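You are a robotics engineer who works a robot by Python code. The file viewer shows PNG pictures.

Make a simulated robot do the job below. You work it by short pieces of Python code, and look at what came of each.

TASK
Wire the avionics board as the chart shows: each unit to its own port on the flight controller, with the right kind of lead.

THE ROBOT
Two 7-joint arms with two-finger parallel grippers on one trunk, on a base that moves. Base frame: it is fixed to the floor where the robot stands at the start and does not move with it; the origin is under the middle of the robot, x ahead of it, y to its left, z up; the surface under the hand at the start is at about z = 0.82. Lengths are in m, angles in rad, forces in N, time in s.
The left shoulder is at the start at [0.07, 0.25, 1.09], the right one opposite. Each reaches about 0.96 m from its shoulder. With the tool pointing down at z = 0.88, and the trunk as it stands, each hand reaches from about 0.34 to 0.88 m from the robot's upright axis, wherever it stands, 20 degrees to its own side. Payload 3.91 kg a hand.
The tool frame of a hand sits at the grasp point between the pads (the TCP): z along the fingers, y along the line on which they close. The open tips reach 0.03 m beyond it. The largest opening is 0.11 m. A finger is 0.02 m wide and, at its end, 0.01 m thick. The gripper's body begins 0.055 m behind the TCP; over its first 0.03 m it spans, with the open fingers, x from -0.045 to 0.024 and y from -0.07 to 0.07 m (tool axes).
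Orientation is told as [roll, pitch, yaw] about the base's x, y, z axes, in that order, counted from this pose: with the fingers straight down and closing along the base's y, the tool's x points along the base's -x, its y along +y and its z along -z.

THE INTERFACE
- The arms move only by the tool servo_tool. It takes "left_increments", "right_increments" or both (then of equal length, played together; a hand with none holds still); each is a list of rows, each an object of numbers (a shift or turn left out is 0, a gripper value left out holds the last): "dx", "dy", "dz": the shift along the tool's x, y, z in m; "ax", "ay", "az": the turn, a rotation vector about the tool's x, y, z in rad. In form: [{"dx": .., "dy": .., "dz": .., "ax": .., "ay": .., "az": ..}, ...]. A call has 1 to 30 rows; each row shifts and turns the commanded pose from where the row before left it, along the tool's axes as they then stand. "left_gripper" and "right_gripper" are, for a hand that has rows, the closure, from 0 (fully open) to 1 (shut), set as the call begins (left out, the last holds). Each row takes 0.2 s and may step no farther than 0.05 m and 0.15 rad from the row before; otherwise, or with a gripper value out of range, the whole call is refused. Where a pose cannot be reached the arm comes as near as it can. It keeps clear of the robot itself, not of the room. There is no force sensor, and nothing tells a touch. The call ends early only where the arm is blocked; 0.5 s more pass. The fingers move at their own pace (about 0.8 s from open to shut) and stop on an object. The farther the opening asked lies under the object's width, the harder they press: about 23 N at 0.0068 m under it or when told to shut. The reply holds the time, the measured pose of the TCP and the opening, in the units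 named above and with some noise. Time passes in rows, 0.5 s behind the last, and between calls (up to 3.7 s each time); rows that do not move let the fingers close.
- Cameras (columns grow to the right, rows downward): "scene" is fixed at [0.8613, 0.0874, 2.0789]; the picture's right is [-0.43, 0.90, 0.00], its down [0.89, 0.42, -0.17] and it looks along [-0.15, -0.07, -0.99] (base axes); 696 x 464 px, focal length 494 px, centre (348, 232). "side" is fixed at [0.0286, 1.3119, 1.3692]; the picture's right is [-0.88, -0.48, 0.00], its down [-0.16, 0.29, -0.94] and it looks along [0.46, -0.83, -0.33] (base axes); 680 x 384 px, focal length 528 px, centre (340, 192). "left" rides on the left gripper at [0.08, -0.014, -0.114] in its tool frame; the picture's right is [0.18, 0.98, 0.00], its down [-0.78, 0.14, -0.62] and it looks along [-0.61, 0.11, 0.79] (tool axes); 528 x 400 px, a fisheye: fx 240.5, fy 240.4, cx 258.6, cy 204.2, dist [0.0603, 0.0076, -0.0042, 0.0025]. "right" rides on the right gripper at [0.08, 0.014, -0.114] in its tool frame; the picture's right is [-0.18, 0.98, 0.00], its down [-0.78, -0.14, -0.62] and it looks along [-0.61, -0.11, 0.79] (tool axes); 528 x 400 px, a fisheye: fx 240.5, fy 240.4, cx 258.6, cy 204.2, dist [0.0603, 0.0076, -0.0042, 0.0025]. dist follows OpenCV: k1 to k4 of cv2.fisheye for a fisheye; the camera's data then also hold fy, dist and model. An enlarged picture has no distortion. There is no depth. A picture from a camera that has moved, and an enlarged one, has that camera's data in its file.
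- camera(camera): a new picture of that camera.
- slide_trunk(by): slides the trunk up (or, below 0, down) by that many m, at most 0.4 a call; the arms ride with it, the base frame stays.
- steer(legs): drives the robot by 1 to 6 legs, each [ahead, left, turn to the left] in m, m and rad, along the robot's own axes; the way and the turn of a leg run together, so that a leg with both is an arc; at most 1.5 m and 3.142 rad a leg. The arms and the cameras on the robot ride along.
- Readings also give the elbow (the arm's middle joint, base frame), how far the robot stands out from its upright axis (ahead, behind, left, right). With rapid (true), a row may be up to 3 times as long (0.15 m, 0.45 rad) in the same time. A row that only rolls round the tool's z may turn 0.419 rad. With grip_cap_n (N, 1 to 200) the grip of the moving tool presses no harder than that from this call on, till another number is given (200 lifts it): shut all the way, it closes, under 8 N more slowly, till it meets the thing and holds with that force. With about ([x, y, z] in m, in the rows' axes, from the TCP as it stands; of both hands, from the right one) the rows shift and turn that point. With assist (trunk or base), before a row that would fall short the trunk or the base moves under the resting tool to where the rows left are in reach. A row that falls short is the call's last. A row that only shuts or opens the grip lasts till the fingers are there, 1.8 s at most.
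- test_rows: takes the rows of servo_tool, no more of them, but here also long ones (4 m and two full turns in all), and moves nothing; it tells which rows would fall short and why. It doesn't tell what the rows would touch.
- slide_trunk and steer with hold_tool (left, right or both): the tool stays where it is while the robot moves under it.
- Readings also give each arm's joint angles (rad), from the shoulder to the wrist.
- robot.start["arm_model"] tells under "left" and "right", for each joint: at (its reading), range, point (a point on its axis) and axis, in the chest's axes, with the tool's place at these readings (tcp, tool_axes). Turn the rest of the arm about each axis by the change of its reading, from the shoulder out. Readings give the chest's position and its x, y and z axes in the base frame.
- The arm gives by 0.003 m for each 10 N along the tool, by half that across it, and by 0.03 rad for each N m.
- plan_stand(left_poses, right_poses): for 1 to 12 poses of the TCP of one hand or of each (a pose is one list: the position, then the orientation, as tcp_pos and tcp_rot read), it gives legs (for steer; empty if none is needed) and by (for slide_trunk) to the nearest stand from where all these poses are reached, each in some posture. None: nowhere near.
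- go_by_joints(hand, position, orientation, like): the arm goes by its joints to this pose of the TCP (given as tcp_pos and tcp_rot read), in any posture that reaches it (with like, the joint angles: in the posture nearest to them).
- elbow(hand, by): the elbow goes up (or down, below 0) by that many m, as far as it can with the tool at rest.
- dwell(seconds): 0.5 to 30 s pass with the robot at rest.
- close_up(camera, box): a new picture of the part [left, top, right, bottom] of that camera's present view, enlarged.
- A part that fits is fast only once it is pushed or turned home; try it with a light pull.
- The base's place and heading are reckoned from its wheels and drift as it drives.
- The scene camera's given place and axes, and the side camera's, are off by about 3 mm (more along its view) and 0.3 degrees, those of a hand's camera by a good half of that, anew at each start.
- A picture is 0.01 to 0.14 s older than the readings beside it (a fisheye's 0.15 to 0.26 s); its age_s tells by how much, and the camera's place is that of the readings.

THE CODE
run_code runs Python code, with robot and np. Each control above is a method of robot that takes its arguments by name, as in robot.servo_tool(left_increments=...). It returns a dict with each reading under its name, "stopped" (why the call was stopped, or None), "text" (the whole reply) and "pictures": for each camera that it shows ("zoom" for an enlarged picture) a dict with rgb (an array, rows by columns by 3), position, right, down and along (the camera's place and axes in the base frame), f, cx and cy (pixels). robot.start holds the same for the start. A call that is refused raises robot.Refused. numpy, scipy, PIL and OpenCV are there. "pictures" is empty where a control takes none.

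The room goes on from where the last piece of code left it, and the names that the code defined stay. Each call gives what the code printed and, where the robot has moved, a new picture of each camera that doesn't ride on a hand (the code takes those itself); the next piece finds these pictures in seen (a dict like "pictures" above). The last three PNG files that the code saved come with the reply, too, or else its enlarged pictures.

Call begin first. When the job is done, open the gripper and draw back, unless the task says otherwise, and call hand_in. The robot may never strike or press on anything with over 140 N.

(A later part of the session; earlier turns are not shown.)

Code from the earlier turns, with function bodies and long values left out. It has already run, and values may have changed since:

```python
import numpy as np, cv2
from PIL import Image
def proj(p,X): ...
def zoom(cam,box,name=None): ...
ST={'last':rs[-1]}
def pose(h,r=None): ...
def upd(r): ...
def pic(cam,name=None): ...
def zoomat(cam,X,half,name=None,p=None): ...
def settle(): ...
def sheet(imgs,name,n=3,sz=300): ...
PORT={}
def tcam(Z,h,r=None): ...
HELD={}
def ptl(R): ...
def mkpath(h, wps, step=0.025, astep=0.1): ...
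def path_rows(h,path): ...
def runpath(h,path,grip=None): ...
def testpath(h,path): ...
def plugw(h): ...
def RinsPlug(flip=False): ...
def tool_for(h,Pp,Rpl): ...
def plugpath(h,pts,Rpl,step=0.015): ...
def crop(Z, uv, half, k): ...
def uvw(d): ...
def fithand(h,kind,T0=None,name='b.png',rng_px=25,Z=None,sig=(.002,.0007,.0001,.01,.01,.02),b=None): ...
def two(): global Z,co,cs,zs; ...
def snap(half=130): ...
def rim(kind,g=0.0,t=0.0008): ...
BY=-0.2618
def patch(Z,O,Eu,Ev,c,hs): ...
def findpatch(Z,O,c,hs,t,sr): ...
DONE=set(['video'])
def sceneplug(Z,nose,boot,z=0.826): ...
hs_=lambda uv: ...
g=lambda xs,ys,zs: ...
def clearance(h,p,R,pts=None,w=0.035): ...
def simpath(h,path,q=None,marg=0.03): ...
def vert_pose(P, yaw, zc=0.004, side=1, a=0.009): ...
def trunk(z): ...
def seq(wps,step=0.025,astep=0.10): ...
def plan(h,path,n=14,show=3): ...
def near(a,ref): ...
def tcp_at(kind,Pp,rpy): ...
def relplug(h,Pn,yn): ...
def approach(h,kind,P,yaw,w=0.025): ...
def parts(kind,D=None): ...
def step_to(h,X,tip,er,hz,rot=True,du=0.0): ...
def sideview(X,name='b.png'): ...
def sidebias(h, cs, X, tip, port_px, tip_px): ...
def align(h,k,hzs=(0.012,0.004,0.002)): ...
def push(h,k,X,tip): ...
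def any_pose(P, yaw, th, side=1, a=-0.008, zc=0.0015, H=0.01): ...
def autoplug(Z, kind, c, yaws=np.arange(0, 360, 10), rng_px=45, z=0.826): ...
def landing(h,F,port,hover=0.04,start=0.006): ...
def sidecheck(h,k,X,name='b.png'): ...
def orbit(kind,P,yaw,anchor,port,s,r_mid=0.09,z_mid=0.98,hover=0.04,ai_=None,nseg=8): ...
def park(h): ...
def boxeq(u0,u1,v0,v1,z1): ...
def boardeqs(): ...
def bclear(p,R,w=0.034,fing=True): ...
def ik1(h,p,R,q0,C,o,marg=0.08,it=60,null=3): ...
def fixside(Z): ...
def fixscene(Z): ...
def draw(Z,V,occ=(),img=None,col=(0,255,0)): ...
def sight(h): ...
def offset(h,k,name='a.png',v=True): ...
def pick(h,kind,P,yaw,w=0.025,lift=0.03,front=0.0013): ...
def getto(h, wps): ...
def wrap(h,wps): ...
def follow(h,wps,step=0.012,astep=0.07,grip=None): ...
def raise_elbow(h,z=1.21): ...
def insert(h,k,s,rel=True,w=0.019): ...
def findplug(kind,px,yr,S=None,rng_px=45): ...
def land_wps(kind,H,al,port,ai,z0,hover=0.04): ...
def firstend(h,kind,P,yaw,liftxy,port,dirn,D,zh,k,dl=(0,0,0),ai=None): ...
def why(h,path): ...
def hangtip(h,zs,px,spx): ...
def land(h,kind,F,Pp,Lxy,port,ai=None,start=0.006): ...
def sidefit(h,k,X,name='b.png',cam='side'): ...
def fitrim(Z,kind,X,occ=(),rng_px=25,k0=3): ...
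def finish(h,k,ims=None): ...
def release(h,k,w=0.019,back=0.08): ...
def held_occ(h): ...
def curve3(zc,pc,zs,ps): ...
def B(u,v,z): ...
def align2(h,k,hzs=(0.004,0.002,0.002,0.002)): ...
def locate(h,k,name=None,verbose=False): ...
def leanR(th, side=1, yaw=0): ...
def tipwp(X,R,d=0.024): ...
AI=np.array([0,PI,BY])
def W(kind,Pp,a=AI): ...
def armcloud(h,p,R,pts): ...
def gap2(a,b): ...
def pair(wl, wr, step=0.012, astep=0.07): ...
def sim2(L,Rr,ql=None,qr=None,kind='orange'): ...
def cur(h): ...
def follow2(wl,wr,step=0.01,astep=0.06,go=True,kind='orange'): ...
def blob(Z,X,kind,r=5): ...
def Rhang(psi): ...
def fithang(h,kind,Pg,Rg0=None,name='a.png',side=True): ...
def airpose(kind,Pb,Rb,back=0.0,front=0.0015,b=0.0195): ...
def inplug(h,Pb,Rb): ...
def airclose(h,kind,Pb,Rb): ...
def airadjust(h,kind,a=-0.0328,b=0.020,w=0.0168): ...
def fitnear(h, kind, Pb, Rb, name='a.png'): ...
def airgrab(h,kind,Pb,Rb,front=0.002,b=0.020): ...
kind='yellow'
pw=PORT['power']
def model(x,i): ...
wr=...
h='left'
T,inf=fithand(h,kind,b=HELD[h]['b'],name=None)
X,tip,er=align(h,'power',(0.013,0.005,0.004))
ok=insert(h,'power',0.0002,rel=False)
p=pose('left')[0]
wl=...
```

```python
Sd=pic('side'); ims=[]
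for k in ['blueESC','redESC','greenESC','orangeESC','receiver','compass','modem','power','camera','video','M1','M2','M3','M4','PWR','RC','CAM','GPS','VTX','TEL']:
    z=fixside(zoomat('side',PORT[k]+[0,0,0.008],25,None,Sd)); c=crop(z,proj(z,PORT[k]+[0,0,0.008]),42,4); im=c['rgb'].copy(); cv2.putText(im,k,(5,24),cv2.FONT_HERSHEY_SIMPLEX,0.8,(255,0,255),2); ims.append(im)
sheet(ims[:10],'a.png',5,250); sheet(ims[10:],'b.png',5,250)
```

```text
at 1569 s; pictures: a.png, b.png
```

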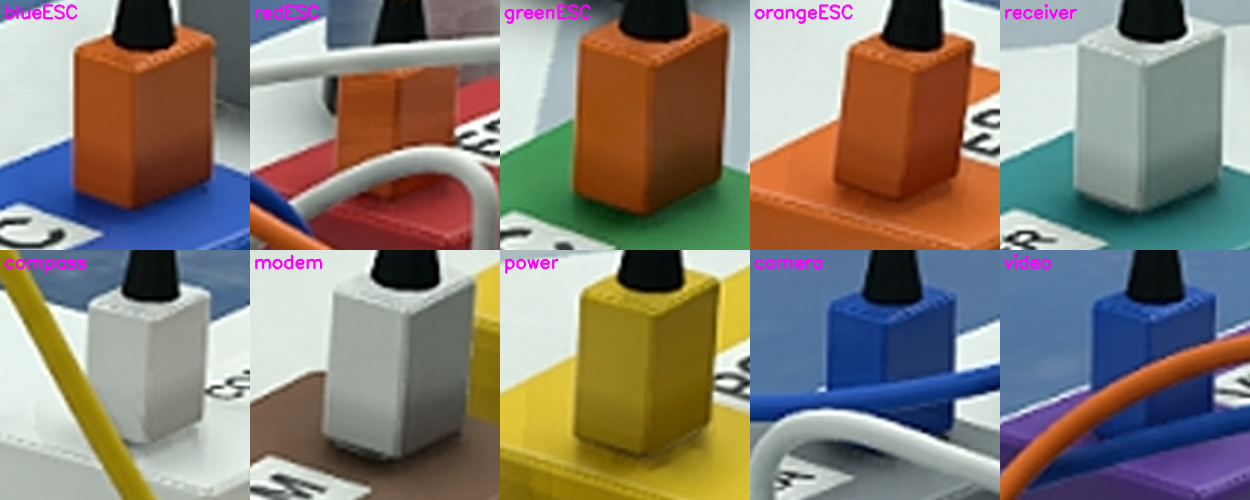

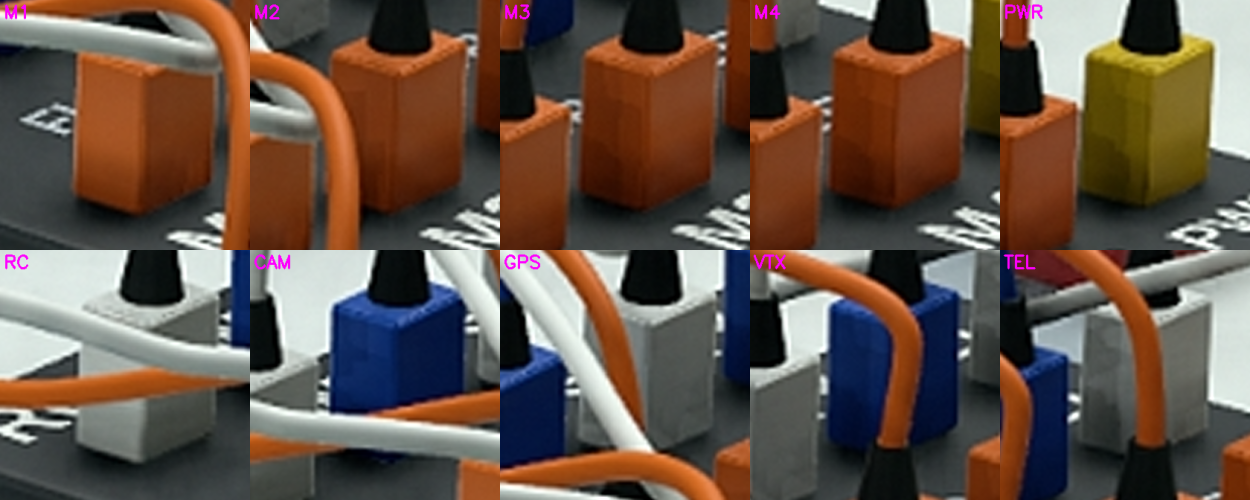

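```python
upd(robot.servo_tool(left_increments=[{}],right_increments=[{}],left_gripper=0.0,right_gripper=0.0)); upd(robot.dwell(seconds=3))
print(pose('left')[0],pose('right')[0],ST['last']['left_width'],ST['last']['right_width'],sorted(DONE),len(DONE))
a=robot.start['pictures']['scene']['rgb']; b=pic('scene')['rgb']; Image.fromarray(np.hstack([a,b])).save('a.png')
```

```text
[0.4502 0.5004 1.2166] [ 0.4693 -0.4517  1.1705] 0.1097 0.1099 ['CAM', 'GPS', 'M1', 'M2', 'M3', 'M4', 'PWR', 'RC', 'TEL', 'VTX', 'blueESC', 'camera', 'compass', 'greenESC', 'modem', 'orangeESC', 'power', 'receiver', 'redESC', 'video'] 20
at 1574 s; pictures: scene, side, a.png
```

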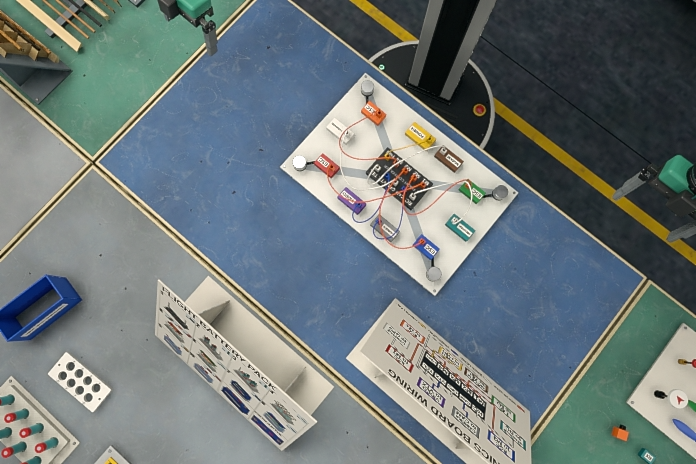

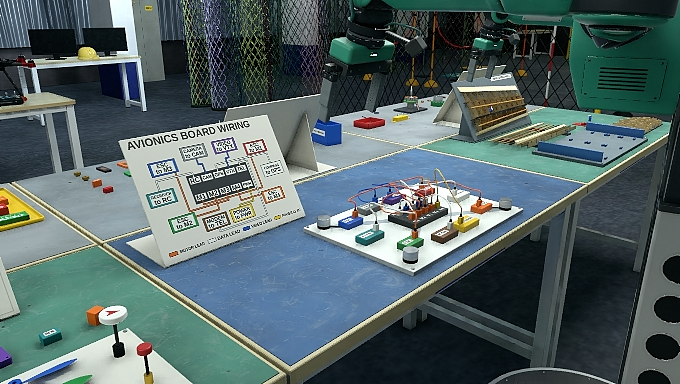

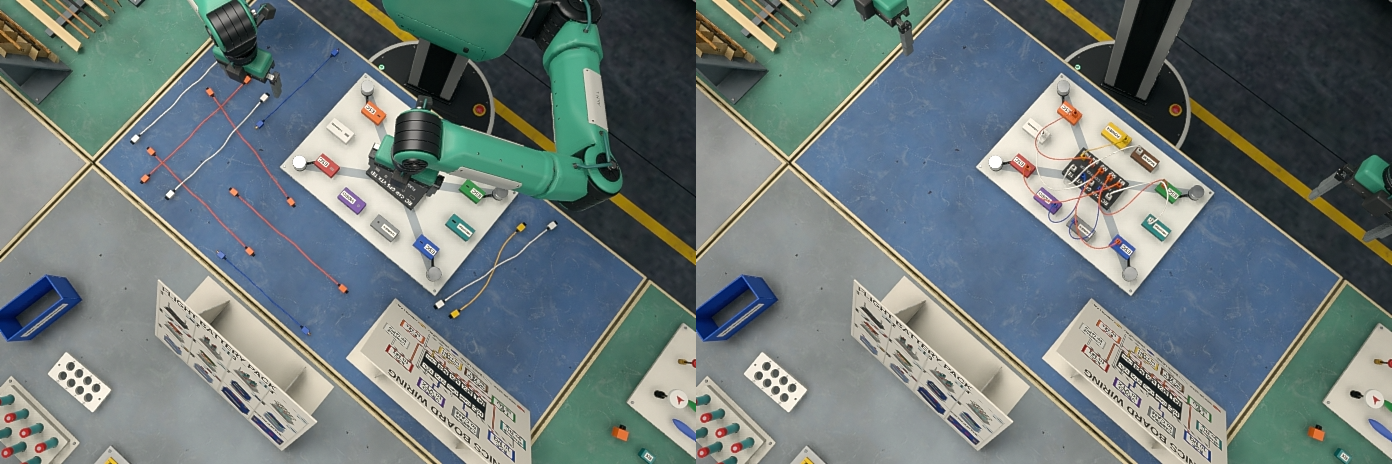

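Request:
hand_in()

```text
Handed in.
```

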